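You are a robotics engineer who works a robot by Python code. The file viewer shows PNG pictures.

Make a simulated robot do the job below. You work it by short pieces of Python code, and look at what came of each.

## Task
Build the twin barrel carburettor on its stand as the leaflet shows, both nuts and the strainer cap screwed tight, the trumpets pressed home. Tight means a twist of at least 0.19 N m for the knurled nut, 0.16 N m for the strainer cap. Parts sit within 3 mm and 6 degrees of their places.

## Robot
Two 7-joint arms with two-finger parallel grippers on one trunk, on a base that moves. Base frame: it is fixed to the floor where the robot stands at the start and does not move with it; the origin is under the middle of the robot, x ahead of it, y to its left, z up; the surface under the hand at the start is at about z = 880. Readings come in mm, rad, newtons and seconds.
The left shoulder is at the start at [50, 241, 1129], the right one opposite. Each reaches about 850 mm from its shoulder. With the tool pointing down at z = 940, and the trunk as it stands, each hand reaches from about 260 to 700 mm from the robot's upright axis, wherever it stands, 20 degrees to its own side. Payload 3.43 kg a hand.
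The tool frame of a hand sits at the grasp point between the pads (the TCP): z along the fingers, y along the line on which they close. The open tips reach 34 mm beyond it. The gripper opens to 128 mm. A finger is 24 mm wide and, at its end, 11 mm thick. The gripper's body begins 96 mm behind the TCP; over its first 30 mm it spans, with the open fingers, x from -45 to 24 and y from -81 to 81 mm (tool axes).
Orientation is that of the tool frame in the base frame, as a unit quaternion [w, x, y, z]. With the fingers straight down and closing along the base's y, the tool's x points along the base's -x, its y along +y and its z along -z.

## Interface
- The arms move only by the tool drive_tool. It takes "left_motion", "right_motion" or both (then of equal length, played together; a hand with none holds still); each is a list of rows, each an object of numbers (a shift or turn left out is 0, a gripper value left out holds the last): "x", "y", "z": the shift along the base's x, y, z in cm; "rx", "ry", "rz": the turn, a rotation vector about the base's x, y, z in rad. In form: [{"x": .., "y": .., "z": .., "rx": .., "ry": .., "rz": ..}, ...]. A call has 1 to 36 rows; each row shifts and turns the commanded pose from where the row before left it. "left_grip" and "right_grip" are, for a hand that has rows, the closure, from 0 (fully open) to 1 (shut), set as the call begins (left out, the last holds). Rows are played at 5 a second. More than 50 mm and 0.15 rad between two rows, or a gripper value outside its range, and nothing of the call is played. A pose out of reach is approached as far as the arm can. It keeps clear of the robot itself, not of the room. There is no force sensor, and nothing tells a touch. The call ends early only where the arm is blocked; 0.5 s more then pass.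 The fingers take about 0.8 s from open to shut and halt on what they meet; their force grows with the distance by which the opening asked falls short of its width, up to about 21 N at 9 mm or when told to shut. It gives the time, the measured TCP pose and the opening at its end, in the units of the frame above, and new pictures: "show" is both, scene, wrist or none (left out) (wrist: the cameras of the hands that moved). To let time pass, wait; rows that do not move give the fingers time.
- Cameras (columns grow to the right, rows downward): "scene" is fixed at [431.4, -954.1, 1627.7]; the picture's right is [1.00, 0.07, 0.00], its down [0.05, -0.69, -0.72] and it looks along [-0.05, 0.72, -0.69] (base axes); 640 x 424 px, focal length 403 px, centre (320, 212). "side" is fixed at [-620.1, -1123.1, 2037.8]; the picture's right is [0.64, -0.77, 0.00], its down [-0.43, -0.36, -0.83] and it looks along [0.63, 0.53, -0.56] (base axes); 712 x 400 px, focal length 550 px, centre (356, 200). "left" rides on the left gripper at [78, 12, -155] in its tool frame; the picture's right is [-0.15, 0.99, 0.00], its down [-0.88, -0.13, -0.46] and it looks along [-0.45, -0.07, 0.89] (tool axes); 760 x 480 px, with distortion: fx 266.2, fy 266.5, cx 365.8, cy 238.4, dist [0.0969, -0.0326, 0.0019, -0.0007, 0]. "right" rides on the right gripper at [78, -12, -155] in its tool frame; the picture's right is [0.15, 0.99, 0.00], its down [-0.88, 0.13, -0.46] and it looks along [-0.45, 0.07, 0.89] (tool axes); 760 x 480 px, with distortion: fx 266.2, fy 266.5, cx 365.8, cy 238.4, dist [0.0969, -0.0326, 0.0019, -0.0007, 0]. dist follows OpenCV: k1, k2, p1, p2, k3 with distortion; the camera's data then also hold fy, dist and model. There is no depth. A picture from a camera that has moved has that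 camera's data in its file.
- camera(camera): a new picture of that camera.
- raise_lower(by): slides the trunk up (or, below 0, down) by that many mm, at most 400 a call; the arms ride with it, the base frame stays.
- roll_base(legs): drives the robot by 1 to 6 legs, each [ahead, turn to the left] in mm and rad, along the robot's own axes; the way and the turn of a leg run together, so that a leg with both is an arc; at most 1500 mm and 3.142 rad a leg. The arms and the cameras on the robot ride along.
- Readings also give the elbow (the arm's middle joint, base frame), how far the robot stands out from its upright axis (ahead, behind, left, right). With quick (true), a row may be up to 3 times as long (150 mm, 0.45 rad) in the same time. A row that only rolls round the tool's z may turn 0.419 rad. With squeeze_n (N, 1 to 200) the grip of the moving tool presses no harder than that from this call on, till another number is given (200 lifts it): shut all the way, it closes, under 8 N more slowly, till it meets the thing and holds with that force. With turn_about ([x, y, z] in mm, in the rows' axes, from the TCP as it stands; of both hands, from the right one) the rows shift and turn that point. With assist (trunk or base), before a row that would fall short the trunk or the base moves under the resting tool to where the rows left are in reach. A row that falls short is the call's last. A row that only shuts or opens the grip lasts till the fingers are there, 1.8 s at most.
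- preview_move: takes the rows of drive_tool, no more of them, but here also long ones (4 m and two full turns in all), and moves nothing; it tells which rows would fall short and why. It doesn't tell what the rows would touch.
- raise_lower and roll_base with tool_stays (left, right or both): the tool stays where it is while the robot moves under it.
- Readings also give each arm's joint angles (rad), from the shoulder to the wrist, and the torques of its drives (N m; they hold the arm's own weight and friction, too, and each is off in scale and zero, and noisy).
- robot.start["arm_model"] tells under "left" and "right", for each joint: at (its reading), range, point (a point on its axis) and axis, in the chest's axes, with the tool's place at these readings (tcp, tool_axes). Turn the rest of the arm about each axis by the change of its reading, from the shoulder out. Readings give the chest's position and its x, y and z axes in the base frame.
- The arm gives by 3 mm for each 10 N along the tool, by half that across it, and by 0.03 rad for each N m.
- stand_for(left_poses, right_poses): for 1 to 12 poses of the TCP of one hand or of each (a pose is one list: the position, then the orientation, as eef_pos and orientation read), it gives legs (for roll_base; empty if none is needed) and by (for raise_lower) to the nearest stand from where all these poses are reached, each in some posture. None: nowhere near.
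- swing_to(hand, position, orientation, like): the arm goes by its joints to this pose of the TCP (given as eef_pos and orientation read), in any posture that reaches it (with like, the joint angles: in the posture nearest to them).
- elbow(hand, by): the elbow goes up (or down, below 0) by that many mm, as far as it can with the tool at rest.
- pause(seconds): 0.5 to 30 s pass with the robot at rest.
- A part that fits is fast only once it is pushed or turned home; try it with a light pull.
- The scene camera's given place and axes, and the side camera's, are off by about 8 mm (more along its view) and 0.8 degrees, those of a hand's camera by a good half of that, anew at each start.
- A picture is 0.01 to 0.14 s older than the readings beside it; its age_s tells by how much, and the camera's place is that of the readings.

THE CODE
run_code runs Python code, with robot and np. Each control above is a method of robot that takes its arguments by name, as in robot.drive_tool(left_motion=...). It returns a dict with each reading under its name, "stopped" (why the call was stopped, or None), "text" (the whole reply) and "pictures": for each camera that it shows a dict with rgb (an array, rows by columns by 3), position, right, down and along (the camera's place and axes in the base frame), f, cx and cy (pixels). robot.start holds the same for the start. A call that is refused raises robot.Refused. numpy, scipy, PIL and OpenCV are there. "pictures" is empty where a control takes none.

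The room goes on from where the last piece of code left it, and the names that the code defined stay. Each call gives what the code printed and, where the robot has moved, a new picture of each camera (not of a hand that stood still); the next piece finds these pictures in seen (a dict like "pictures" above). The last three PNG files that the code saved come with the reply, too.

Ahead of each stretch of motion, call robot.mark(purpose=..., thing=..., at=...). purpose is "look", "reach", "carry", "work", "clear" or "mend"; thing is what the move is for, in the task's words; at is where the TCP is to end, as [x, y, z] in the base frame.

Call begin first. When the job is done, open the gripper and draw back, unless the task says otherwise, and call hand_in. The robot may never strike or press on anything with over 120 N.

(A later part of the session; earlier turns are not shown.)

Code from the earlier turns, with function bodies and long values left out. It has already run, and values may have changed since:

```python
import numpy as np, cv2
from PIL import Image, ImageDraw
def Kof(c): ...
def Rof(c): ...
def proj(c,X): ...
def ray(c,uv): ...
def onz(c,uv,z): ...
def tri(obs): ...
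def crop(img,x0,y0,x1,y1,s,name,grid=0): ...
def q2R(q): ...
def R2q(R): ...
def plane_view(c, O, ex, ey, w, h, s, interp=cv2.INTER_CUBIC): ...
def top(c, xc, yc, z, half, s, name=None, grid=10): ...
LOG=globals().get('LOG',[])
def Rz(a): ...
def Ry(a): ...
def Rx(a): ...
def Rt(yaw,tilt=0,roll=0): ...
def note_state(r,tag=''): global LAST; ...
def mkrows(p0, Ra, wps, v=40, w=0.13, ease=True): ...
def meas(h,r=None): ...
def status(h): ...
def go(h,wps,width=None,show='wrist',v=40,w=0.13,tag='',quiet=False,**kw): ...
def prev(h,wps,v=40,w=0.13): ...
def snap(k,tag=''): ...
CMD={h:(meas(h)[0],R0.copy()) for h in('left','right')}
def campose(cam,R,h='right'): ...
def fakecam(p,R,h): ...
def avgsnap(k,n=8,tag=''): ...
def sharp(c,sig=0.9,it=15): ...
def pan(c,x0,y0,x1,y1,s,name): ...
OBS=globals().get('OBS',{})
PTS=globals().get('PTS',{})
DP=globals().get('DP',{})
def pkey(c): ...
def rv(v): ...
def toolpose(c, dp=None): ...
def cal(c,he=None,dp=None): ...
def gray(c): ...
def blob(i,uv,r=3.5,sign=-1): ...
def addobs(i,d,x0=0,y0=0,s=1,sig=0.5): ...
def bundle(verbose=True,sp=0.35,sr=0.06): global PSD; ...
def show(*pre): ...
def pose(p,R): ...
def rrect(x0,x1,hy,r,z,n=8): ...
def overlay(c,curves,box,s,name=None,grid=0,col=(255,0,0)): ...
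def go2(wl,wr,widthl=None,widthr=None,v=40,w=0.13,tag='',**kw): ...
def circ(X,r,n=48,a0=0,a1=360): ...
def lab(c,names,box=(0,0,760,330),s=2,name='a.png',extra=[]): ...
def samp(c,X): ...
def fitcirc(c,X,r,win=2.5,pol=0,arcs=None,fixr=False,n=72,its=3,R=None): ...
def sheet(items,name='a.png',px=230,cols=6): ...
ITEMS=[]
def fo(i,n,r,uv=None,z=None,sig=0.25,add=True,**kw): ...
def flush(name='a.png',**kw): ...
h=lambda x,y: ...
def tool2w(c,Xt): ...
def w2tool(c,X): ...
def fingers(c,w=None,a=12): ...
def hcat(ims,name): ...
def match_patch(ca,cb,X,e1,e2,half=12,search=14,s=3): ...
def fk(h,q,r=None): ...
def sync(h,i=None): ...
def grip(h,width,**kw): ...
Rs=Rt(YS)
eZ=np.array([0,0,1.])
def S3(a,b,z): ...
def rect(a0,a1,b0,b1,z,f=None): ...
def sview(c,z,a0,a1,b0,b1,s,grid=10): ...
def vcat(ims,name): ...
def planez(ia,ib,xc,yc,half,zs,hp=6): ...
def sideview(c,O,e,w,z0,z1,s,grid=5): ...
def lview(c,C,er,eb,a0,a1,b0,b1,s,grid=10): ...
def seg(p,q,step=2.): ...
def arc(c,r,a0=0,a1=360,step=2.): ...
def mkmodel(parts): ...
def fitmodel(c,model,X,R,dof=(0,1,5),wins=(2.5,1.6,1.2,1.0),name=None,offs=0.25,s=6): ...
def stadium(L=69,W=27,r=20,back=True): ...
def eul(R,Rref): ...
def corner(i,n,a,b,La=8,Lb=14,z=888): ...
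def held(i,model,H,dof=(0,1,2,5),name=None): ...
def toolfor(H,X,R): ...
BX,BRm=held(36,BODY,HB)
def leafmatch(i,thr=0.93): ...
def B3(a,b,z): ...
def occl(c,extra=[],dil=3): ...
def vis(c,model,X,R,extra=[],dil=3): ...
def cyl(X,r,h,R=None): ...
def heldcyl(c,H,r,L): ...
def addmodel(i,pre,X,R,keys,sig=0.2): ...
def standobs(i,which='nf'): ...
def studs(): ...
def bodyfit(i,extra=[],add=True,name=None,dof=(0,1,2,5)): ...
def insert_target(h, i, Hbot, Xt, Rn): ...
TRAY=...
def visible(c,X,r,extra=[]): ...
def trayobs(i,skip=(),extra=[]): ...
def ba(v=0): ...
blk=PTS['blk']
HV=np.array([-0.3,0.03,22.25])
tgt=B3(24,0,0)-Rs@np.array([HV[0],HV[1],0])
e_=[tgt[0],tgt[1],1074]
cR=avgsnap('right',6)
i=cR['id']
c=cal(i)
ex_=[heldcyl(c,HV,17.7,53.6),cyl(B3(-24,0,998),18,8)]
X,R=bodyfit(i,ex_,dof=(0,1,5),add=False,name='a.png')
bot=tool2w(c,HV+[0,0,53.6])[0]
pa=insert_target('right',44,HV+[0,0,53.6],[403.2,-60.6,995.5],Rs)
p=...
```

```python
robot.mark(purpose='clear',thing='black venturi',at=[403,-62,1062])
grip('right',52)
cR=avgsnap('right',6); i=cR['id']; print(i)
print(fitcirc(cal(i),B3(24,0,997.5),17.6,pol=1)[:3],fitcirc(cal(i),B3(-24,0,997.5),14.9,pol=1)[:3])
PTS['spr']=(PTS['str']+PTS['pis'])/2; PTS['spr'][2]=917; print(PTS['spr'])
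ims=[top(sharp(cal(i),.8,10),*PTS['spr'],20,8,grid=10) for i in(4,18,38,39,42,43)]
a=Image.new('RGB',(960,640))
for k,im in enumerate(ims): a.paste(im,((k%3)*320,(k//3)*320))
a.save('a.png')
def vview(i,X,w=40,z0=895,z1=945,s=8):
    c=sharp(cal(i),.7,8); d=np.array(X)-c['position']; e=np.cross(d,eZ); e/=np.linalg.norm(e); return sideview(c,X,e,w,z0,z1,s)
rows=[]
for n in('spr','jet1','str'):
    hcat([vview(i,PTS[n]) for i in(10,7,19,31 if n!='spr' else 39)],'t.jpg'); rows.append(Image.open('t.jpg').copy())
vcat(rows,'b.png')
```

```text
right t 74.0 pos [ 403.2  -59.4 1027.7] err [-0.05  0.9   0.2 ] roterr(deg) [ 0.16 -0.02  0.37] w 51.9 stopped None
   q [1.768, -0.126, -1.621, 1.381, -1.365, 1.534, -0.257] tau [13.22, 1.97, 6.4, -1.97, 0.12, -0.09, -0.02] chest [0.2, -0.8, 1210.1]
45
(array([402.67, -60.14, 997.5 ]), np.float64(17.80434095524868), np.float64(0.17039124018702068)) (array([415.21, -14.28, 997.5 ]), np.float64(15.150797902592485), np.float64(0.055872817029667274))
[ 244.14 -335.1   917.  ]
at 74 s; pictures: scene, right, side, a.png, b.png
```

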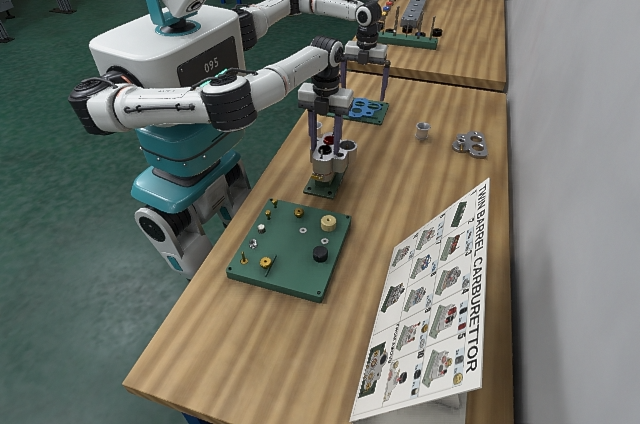

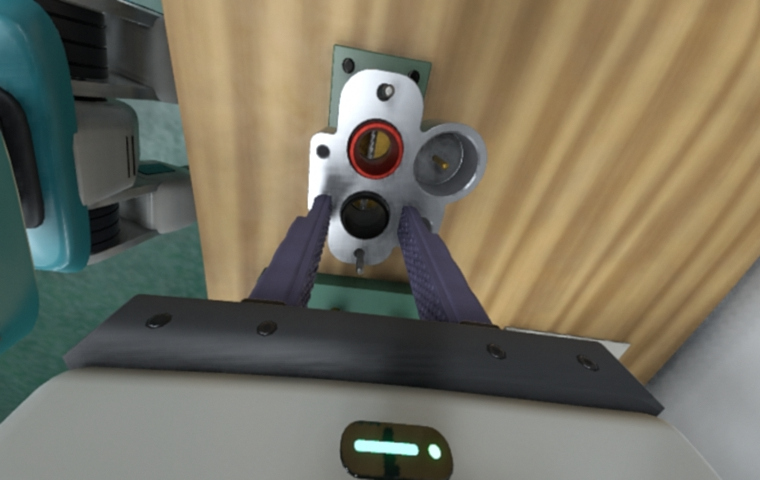

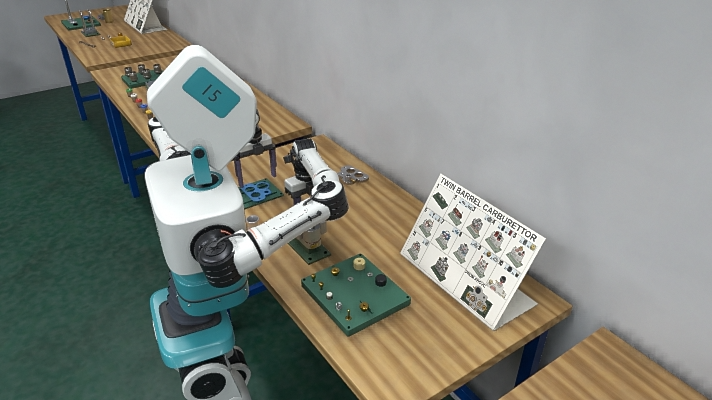

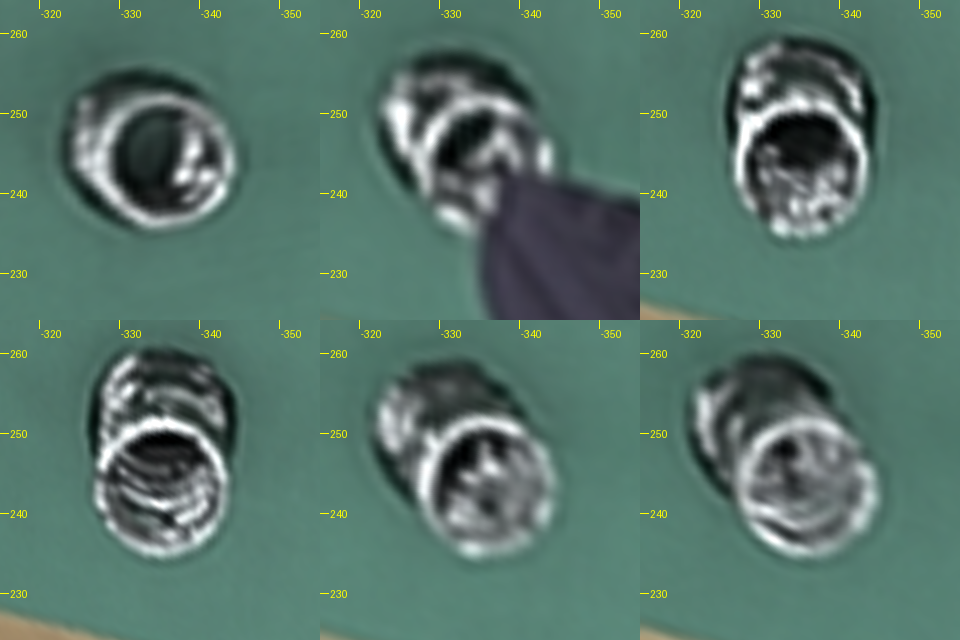

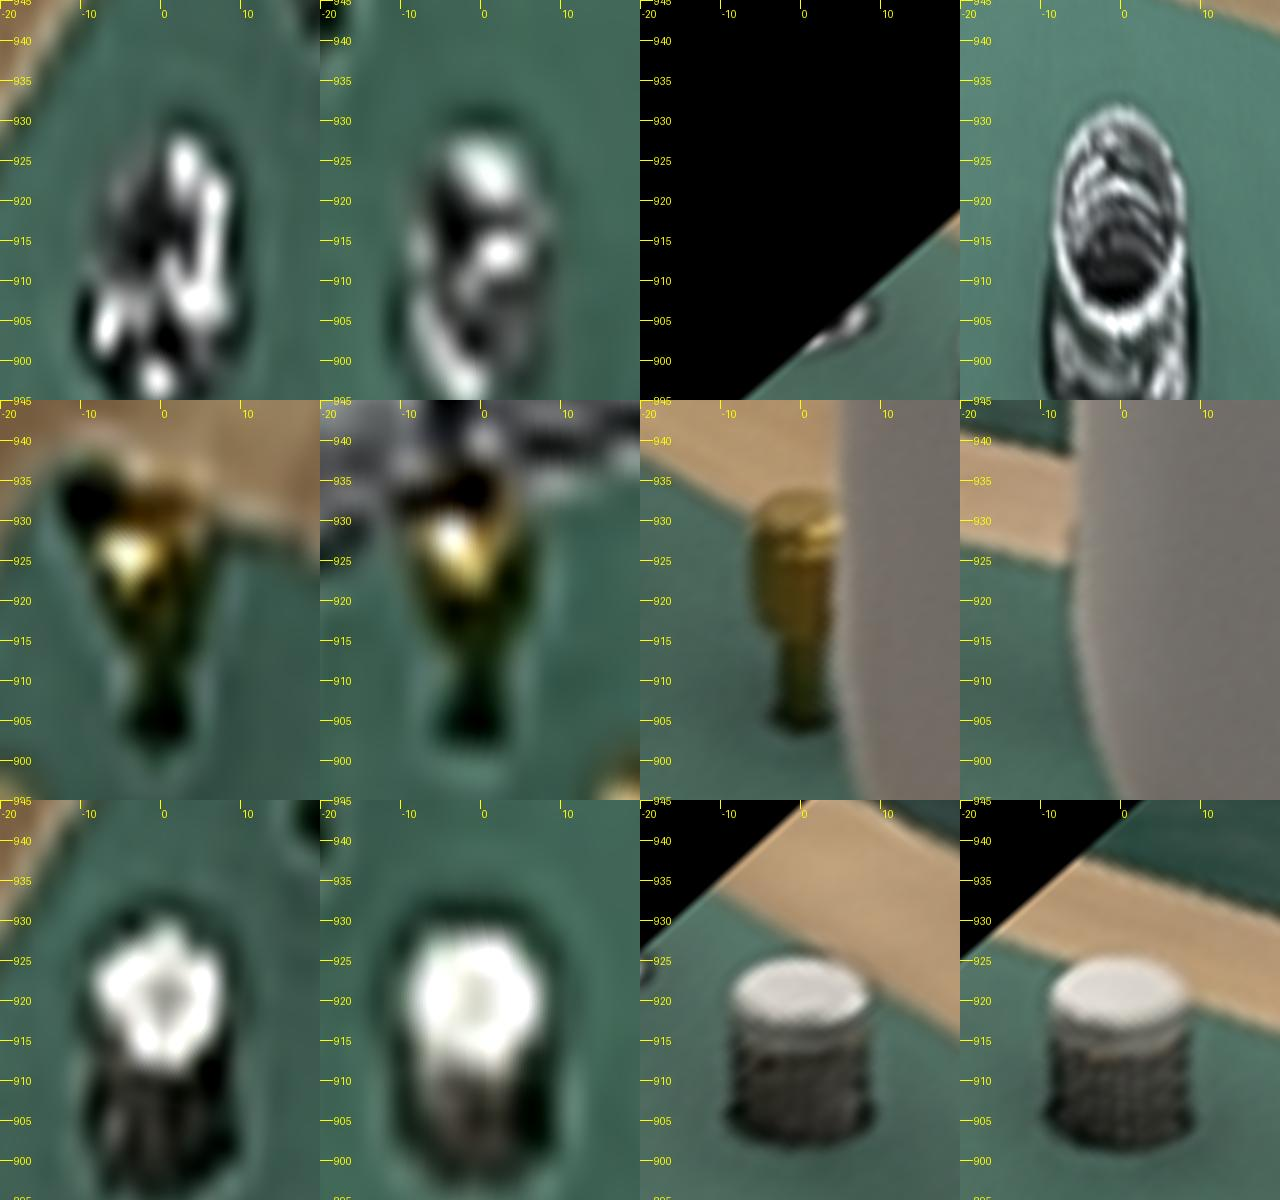

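```python
PTS['spr']=np.array([244.1,-335.1,918.0]); s_=PTS['spr']
p,R_=CMD['right']
robot.mark(purpose='reach',thing='spring',at=[s_[0],s_[1],944])
e_=[s_[0],s_[1],968]
go('right',[([p[0],p[1],1058],None,18),([p[0]-20,p[1]-50,1066],Rs),([s_[0]+8,s_[1]+15,1000],Rs,46),(e_,Rs,14),(e_,Rs)],show=None,width=None)
cR=avgsnap('right',6); i=cR['id']; print(i,trayobs(i),leafmatch(i)); ba(); c=cal(i); print(DP[pkey(c)],toolpose(c)[0]-CMD['right'][0])
flush(); top(sharp(c,.8,10),*PTS['spr'],20,16,'b.png',grid=5)
```

```text
right t 77.0 pos [ 244.1 -334.8  967. ] err [ 0.   0.3 -1. ] roterr(deg) [ 0.16 -0.02  0.37] w 51.9 stopped None
   q [1.695, 0.932, -1.733, 2.19, -1.546, 1.475, -0.504] tau [10.19, -0.11, 5.72, -0.49, 0.08, -0.05, 0.03] chest [-0.5, 0.5, 1209.9]
   pics [] rows 14
46 ['T_nr', 'T_fr', 'wa1', 'wa2', 'flo', 'str', 'jet2', 'cap'] ['L_fr']
[ 0.91  0.12  0.52  0.11  0.01 -0.07] [ 0.91  0.42 -0.48]
at 77 s; pictures: scene, right, side, a.png, b.png
```

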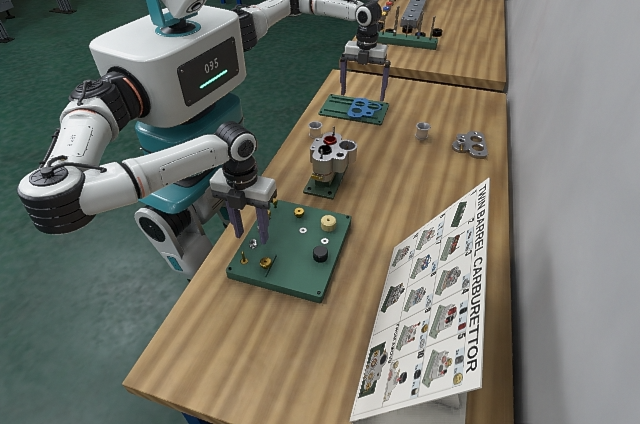

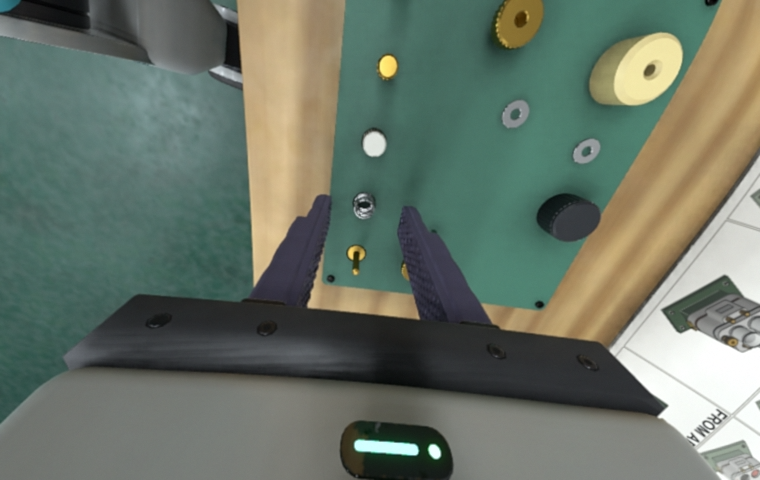

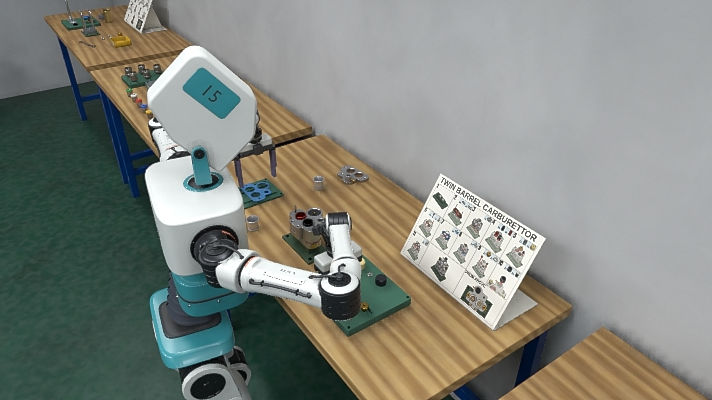

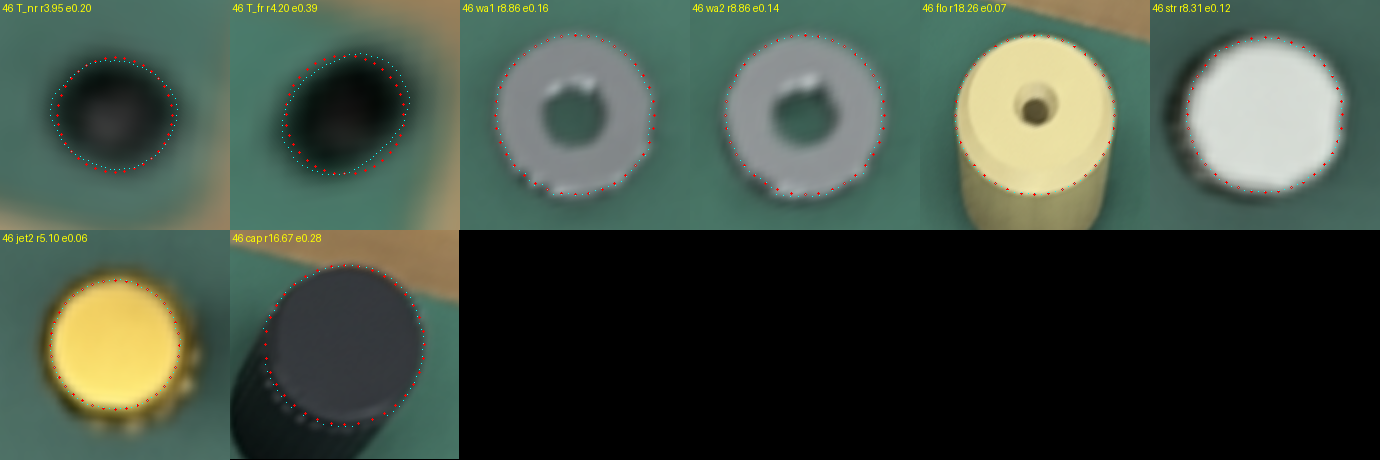

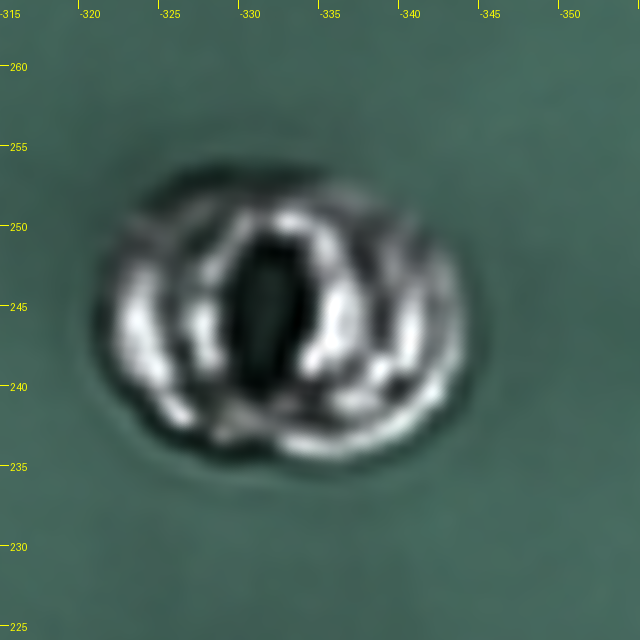

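```python
OBS[(46,'flo')]=(OBS[(46,'flo')][0],1.5)
p,R_=CMD['right']; p=p+[-0.6,-0.5,0]
go('right',[([p[0],p[1],952],None,9),([p[0],p[1],943.5],None,5)],width=32,show=None)
grip('right',0,squeeze_n=10)
cR=avgsnap('right',6); i=cR['id']; print(i,trayobs(i,skip=('flo','cap'))); ba(); c=cal(i); print(DP[pkey(c)],toolpose(c)[0]); ITEMS.clear()
print(w2tool(c,[244.2,-335.3,918])); top(sharp(c,.8,10),*PTS['spr'],20,16,'a.png',grid=5)
```

```text
right t 78.3 pos [ 242.9 -335.5  942.9] err [-0.6  0.1 -0.6] roterr(deg) [ 0.16 -0.02  0.37] w 32.1 stopped None
   q [1.642, 0.932, -1.761, 2.189, -1.613, 1.436, -0.497] tau [10.02, -0.65, 5.65, -0.22, 0.03, -0.15, 0.03] chest [-0.5, 0.5, 1209.9]
   pics [] rows 4
right t 79.7 pos [ 242.9 -335.4  942.8] err [-0.6  0.2 -0.7] roterr(deg) [ 0.16 -0.02  0.37] w 16.7 stopped None
   q [1.642, 0.93, -1.761, 2.189, -1.613, 1.435, -0.497] tau [10.41, -0.09, 5.89, -0.46, 0.13, -0.08, -0.03] chest [-0.5, 0.5, 1209.9]
47 ['T_fr', 'wa1', 'wa2', 'str', 'jet2']
[ 0.8   0.67  0.52  0.01 -0.01 -0.04] [ 243.7  -334.73  943.32]
[[-0.47  0.59 25.32]]
at 80 s; pictures: scene, right, side, a.png
```

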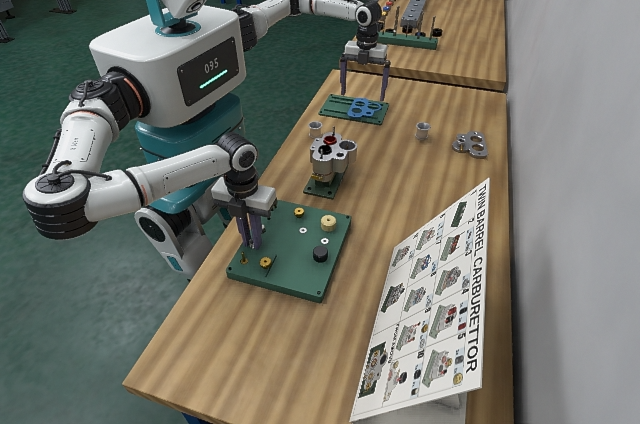

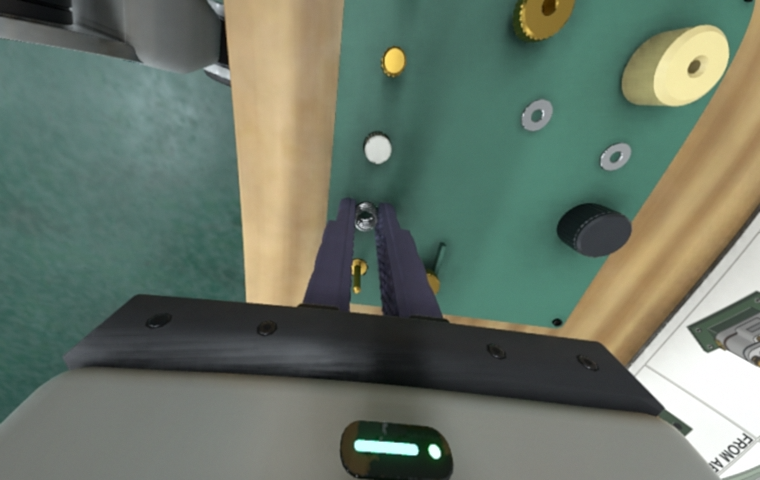

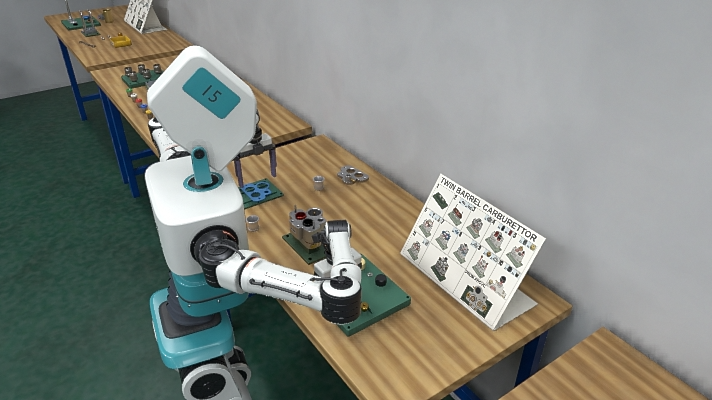

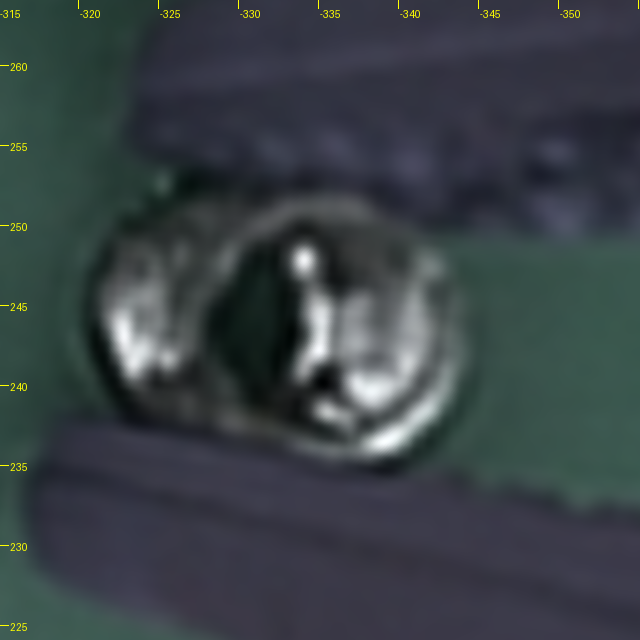

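```python
HS=np.array([-0.7,0,25.3])
p,R=CMD['right']
tgt=B3(29,44,0)-Rs@np.array([HS[0],HS[1],0]); print(tgt)
robot.mark(purpose='carry',thing='spring',at=[tgt[0],tgt[1],1028])
e_=[tgt[0],tgt[1],1056]
go('right',[(p+[0,0,27],None,9),(p+[15,20,70],Rs,35),([420,-150,1080],Rs,45),([tgt[0],tgt[1]-4,1076],Rs,28),(e_,Rs,10),(e_,Rs)],show=None)
cR=avgsnap('right',6); i=cR['id']; print(i)
cS=avgsnap('scene',12); cD=avgsnap('side',12); c=cal(i)
VENT=[cyl(B3(a,0,998),18,8) for a in(-24,24)]
ex_=[heldcyl(c,HS,8.5,26)]+VENT
X,R=bodyfit(i,ex_,dof=(0,1,5),add=False,name='a.png')
tp_=tool2w(c,HS)[0]
hcat([vview(cS['id'],tp_,60,985,1045,8),vview(cD['id'],tp_,60,985,1045,8)],'b.png'); print(tp_)
overlay(sharp(c,.8,8),[circ(tp_,8.3),circ(tp_-[0,0,24],8.3),circ(X+R@[29,44,0],10.2)],(340,175,395,240),14,'c.png'); print(X+R@[29,44,0])
```

```text
[444.48 -76.15   0.  ]
right t 83.4 pos [ 444.3  -76.7 1056. ] err [-0.18 -0.55  0.  ] roterr(deg) [-0.12  0.34  0.37] w 16.7 stopped None
   q [1.796, -0.173, -1.587, 1.147, -1.342, 1.616, -0.429] tau [13.84, 2.16, 5.86, -1.65, 0.06, -0.15, 0.02] chest [0.6, -0.4, 1208.1]
   pics [] rows 18
48
   fit med 0.21 px, ok 265/265, off [-0.29 -0.09]
   body [408.76 -36.86 991.  ] yaw 0.5510415591199409
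[ 444.33  -77.47 1030.7 ]
[444.31 -75.77 991.  ]
at 83 s; pictures: scene, right, side, a.png, b.png, c.png
```

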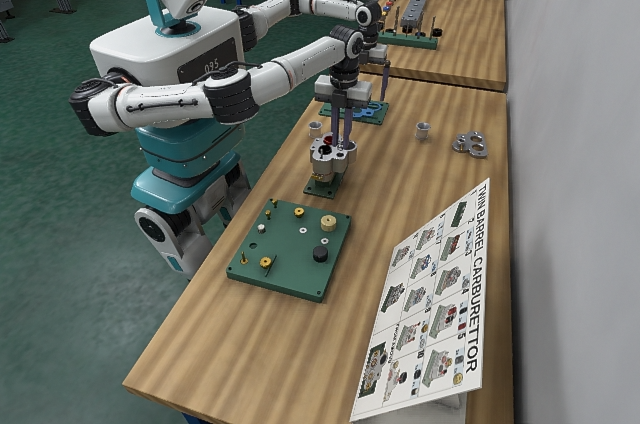

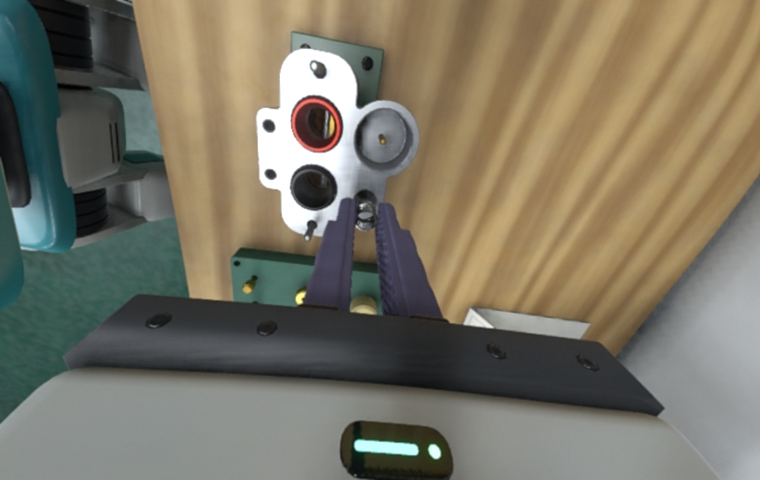

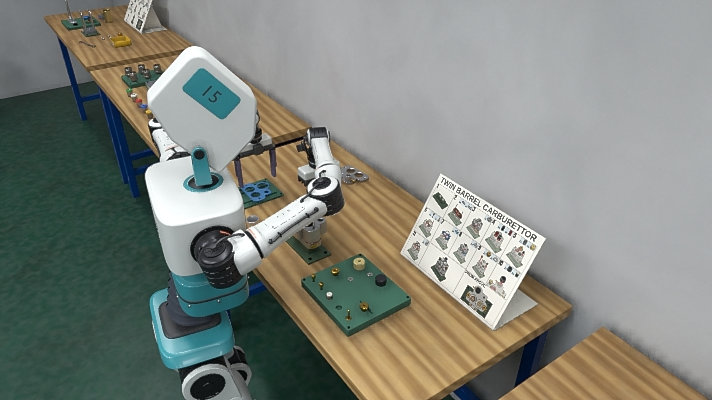

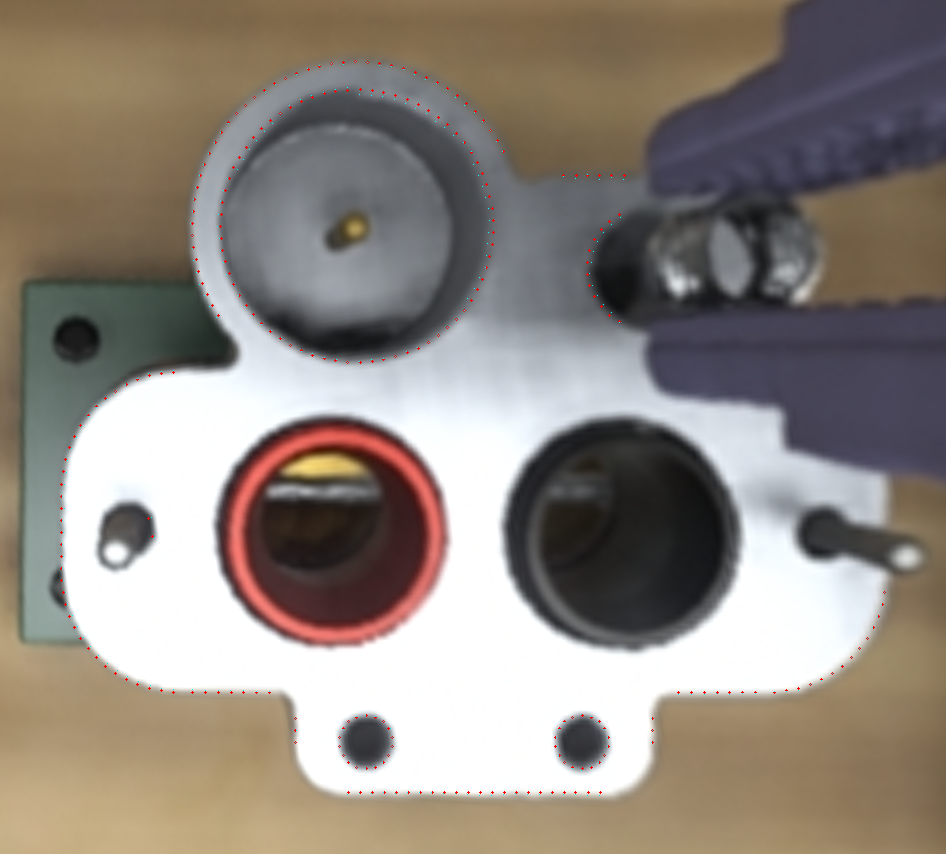

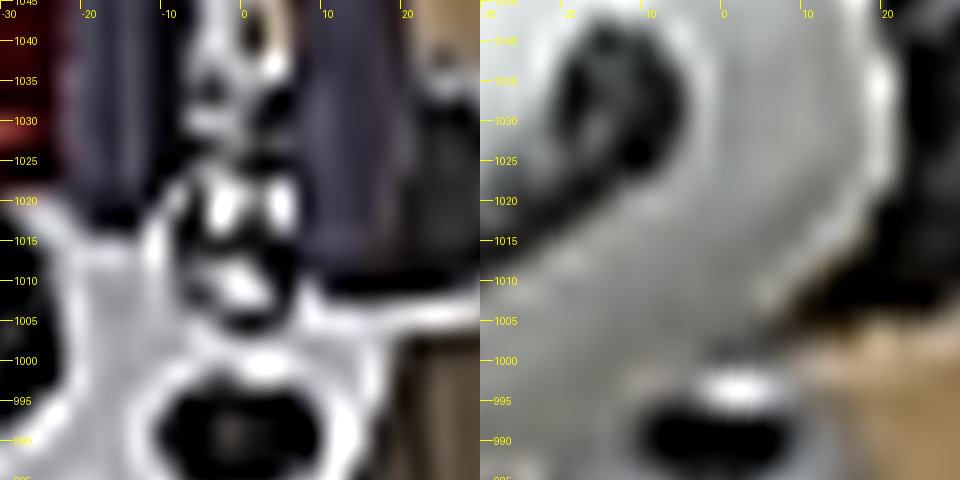

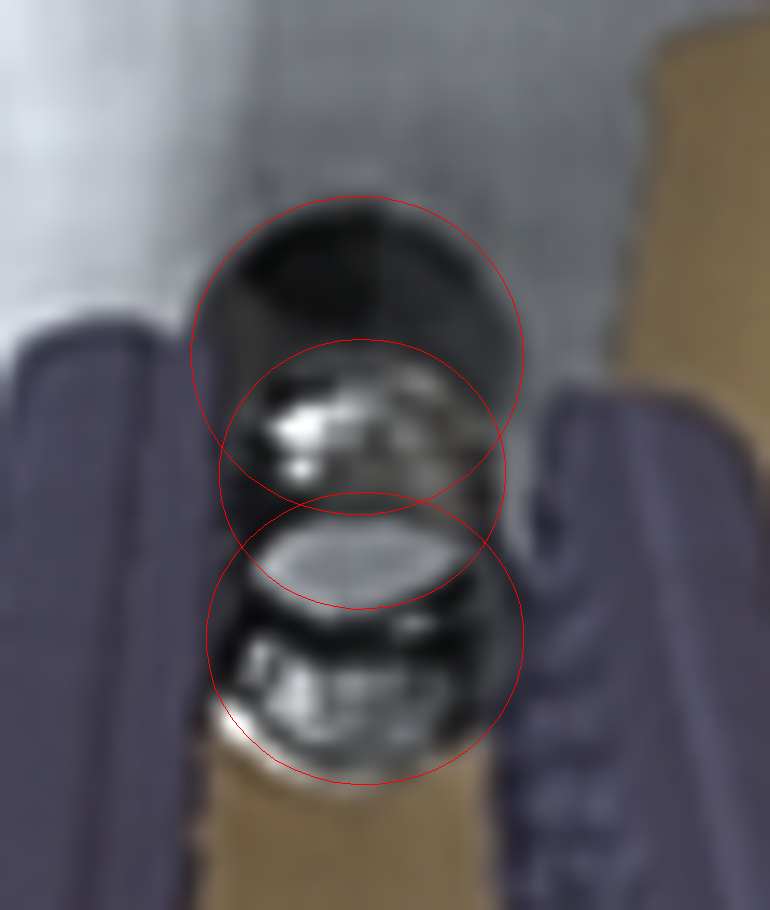

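```python
p,R=CMD['right']; p=p+[0.1,1.5,0]
go('right',[([p[0],p[1],1043],rv([0.1,-0.25,-0.3])@R,7),([p[0],p[1],1027.5],None,4)],show=None)
cR=avgsnap('right',4); i=cR['id']; print(i); c=cal(i)
X,R=bodyfit(i,[heldcyl(c,HS,8.5,26)]+VENT,dof=(0,1,5),add=False); tp_=tool2w(c,HS)[0]; print(tp_,X+R@[29,44,0])
overlay(sharp(c,.8,8),[circ(tp_,8.3),circ(X+R@[29,44,0],10.2)],(340,175,395,240),14,'c.png')
```

```text
right t 84.9 pos [ 444.5  -75.8 1028.7] err [-0.08 -1.15  1.2 ] roterr(deg) [-0.05 -0.    0.1 ] w 16.7 stopped None
   q [1.759, -0.169, -1.637, 1.18, -1.363, 1.55, -0.401] tau [13.86, 1.24, 5.94, -1.76, 0.09, -0.24, -0.02] chest [0.1, -0.4, 1209.5]
   pics [] rows 6
51
   fit med 0.17 px, ok 258/258, off [-0.1   0.02]
   body [408.49 -38.26 991.  ] yaw 0.7607079526617618
[ 444.73  -76.55 1003.4 ] [444.18 -77.03 991.  ]
at 85 s; pictures: scene, right, side, c.png
```

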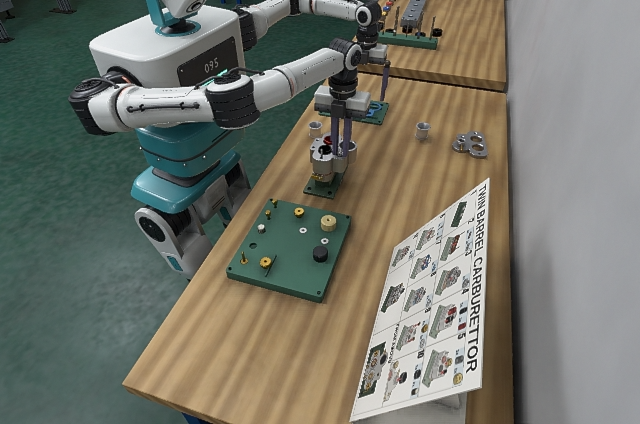

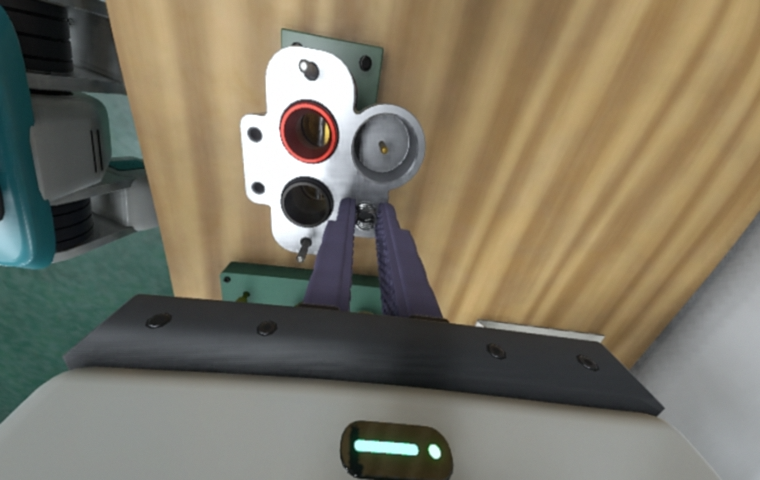

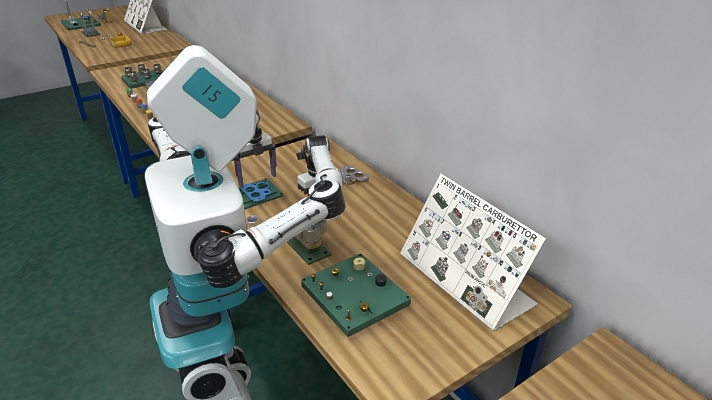

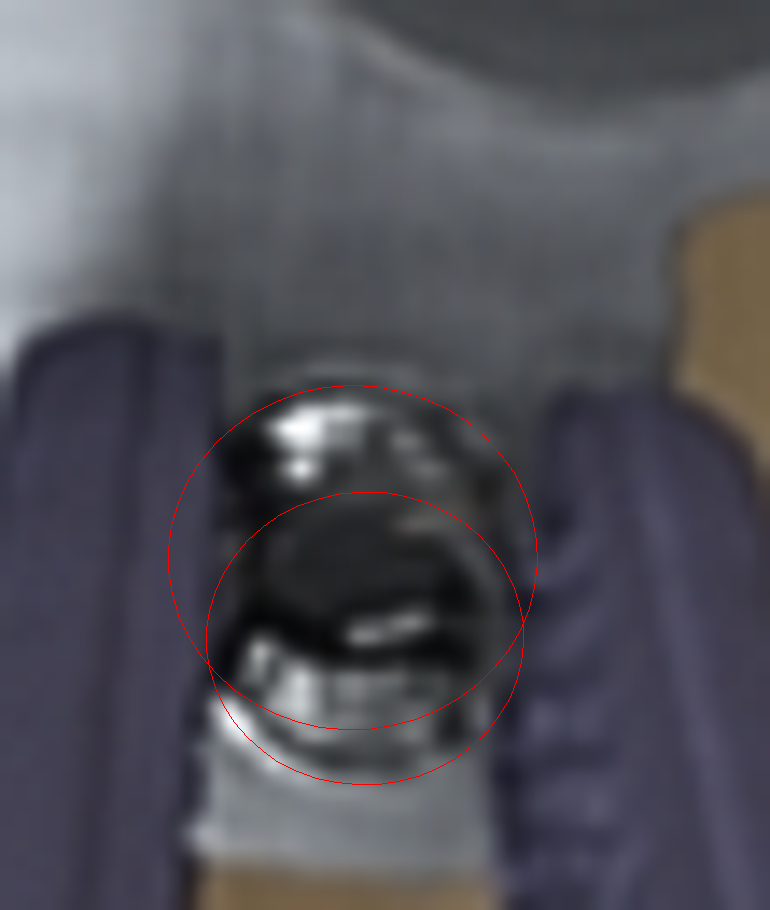

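```python
robot.mark(purpose='clear',thing='spring',at=[440,-140,1055])
grip('right',23,squeeze_n=200)
p,R=CMD['right']; fl=PTS['flo']
robot.mark(purpose='reach',thing='float',at=[fl[0],fl[1],954])
go('right',[([p[0],p[1],1048],None,12),([p[0]-3,p[1]-20,1058],Rs),([433,-150,1050],Rs,28)],show=None)
cR=avgsnap('right',8); i=cR['id']; print(i); c=cal(i)
X,R=bodyfit(i,VENT,dof=(0,1,5),add=False)
crop(sharp(c,.8,8)['rgb'],240,0,440,180,6,'a.png')
```

```text
right t 85.7 pos [ 444.5  -75.6 1028.7] err [-0.08 -0.95  1.2 ] roterr(deg) [-0.05 -0.    0.1 ] w 23.4 stopped None
   q [1.759, -0.169, -1.637, 1.18, -1.365, 1.55, -0.401] tau [13.75, 1.99, 5.89, -1.84, 0.1, -0.06, -0.03] chest [0.1, -0.3, 1209.6]
right t 87.4 pos [ 432.4 -149.7 1050.8] err [-0.6  0.3  0.8] roterr(deg) [0.11 0.23 0.37] w 23.4 stopped None
   q [1.787, 0.051, -1.614, 1.337, -1.349, 1.592, -0.469] tau [14.37, 1.11, 6.09, -2.06, 0.22, 0.0, -0.08] chest [0.1, -0.3, 1209.6]
   pics [] rows 6
52
   fit med 0.18 px, ok 202/202, off [-0.02  0.09]
   body [408.38 -35.76 991.  ] yaw 0.45518270975814973
at 87 s; pictures: scene, right, side, a.png
```

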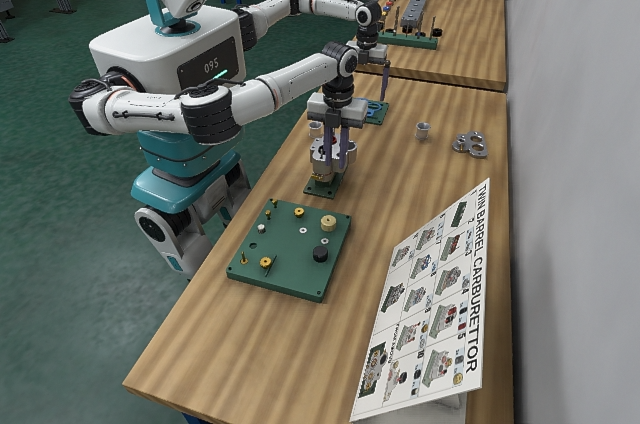

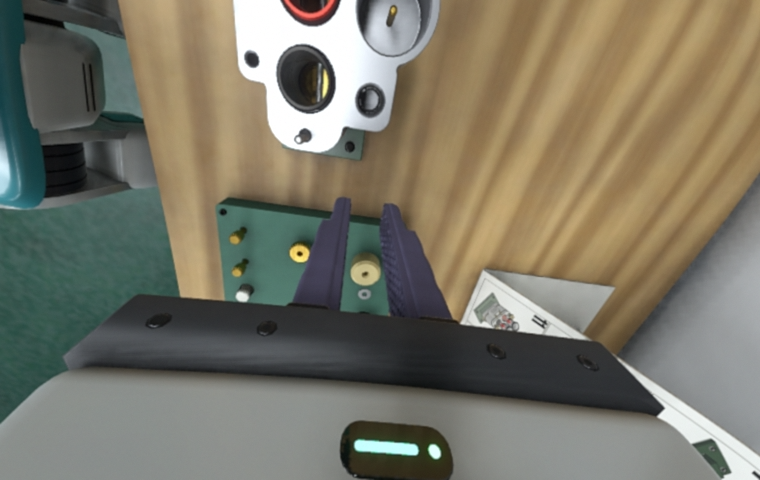

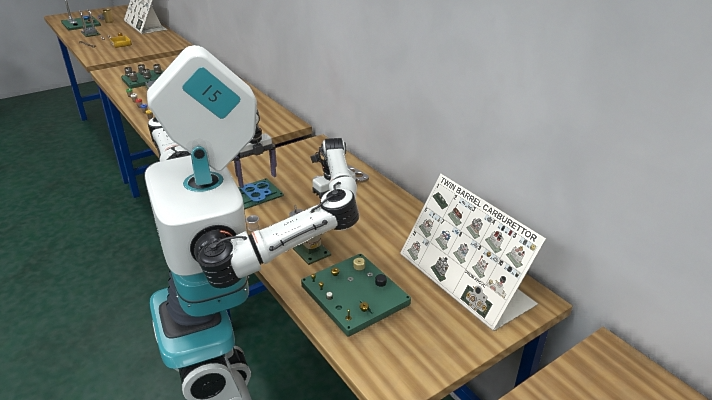

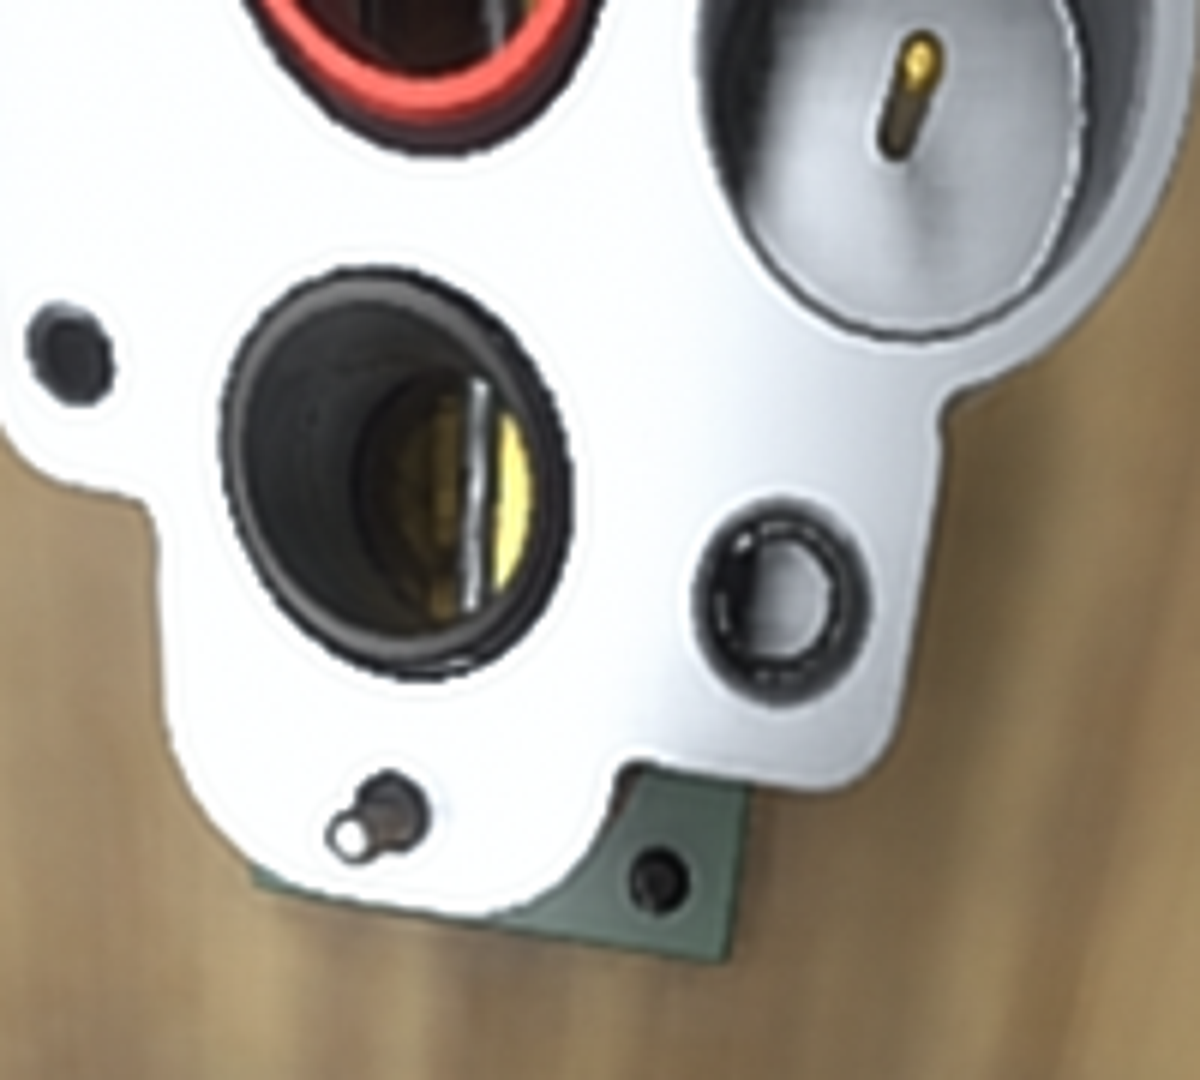

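```python
Rf=Rt(-60); fl=PTS['flo']; print(fl)
e_=[fl[0],fl[1],978]
go('right',[([fl[0]+1,fl[1]+12,1005],Rf,30),(e_,Rf,14),(e_,Rf)],width=56,show=None)
cR=avgsnap('right',6); i=cR['id']; print(i,trayobs(i,skip=('flo',)),leafmatch(i)); ba(); c=cal(i); print(DP[pkey(c)],toolpose(c)[0]-CMD['right'][0])
for j in(18,31,42,43,46,47,i): fo(j,'floh',4.8,proj(cal(j),PTS['flo']+[0,0,1])[0],z=931.5,pol=1,win=1.3,sig=.4)
flush(); ba(1); show('flo')
top(sharp(c,.8,10),*PTS['floh'],26,14,'b.png',grid=5)
```

```text
[ 420.65 -264.35  930.27]
right t 89.7 pos [ 421.1 -264.2  976.4] err [ 0.45  0.15 -1.6 ] roterr(deg) [-0.16 -0.04  0.1 ] w 56.4 stopped None
   q [1.642, 0.339, -1.66, 1.482, -1.501, 1.513, -1.393] tau [14.52, -0.24, 6.39, -1.29, 0.09, -0.09, -0.04] chest [0.1, -0.5, 1209.6]
   pics [] rows 11
53 ['T_nr', 'T_fl', 'nut1', 'nut2', 'wa1', 'str', 'jet2'] []
[-0.41 -0.23  0.77  0.02  0.03 -0.06] [ 0.04 -0.08 -0.83]
chi2 350.0 dof 729
left [-0.39  3.41 -7.08  0.02  0.33  0.42] sd [0.29 0.2  0.51 0.04 0.06 0.05]
right [-2.34 -1.48  1.58 -0.78  0.01  0.13] sd [0.28 0.2  0.48 0.05 0.06 0.05]
scene [ 5.68 -9.01  6.54 -0.27 -0.06 -1.17] sd [2.07 1.26 2.2  0.09 0.12 0.06]
side [ 4.77  2.83  2.22  0.33 -0.75  0.09] sd [3.78 2.88 5.41 0.13 0.15 0.08]
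fin [11.48  0.69 34.01] [-0.09  0.17 -0.28 -0.2   0.14  0.71 -0.56  1.57  0.94  0.52 -0.84  0.25 -0.5  -0.32  0.04  0.49  0.08 -0.95  0.02 -1.18  0.16 -0.06  0.2   0.59  1.08  0.59
 -0.14 -0.62  0.2  -0.12 -0.32 -0.57]
40 right n 10 rms 0.42 [ 0.21 -0.6  -0.26 -0.01  0.01 -0.02] []
41 right n 8 rms 0.53 [-0.77 -0.33 -0.79  0.01 -0.03 -0.02] []
42 right n 14 rms 0.13 [-0.07 -0.24  0.47  0.01 -0.06  0.  ] []
43 right n 12 rms 0.10 [ 0.11  0.85 -0.56  0.01 -0.01 -0.03] []
44 right n 4 rms 0.67 [-0.08  0.66 -1.04 -0.    0.    0.01] [('S_cnl', 0.8)]
46 right n 10 rms 0.70 [ 0.86  0.06  0.1   0.06  0.02 -0.05] []
47 right n 6 rms 0.10 [ 0.81  0.69  0.39 -0.   -0.01 -0.03] []
53 right n 8 rms 0.72 [-0.35 -0.29  0.96  0.04  0.02 -0.08] [('floh', 1.8)]
flo [ 420.68 -264.33  930.2 ] [0.28 0.28 0.66]
floh [ 421.1  -264.35  931.48] [0.29 0.27 0.58]
at 90 s; pictures: scene, right, side, a.png, b.png
```

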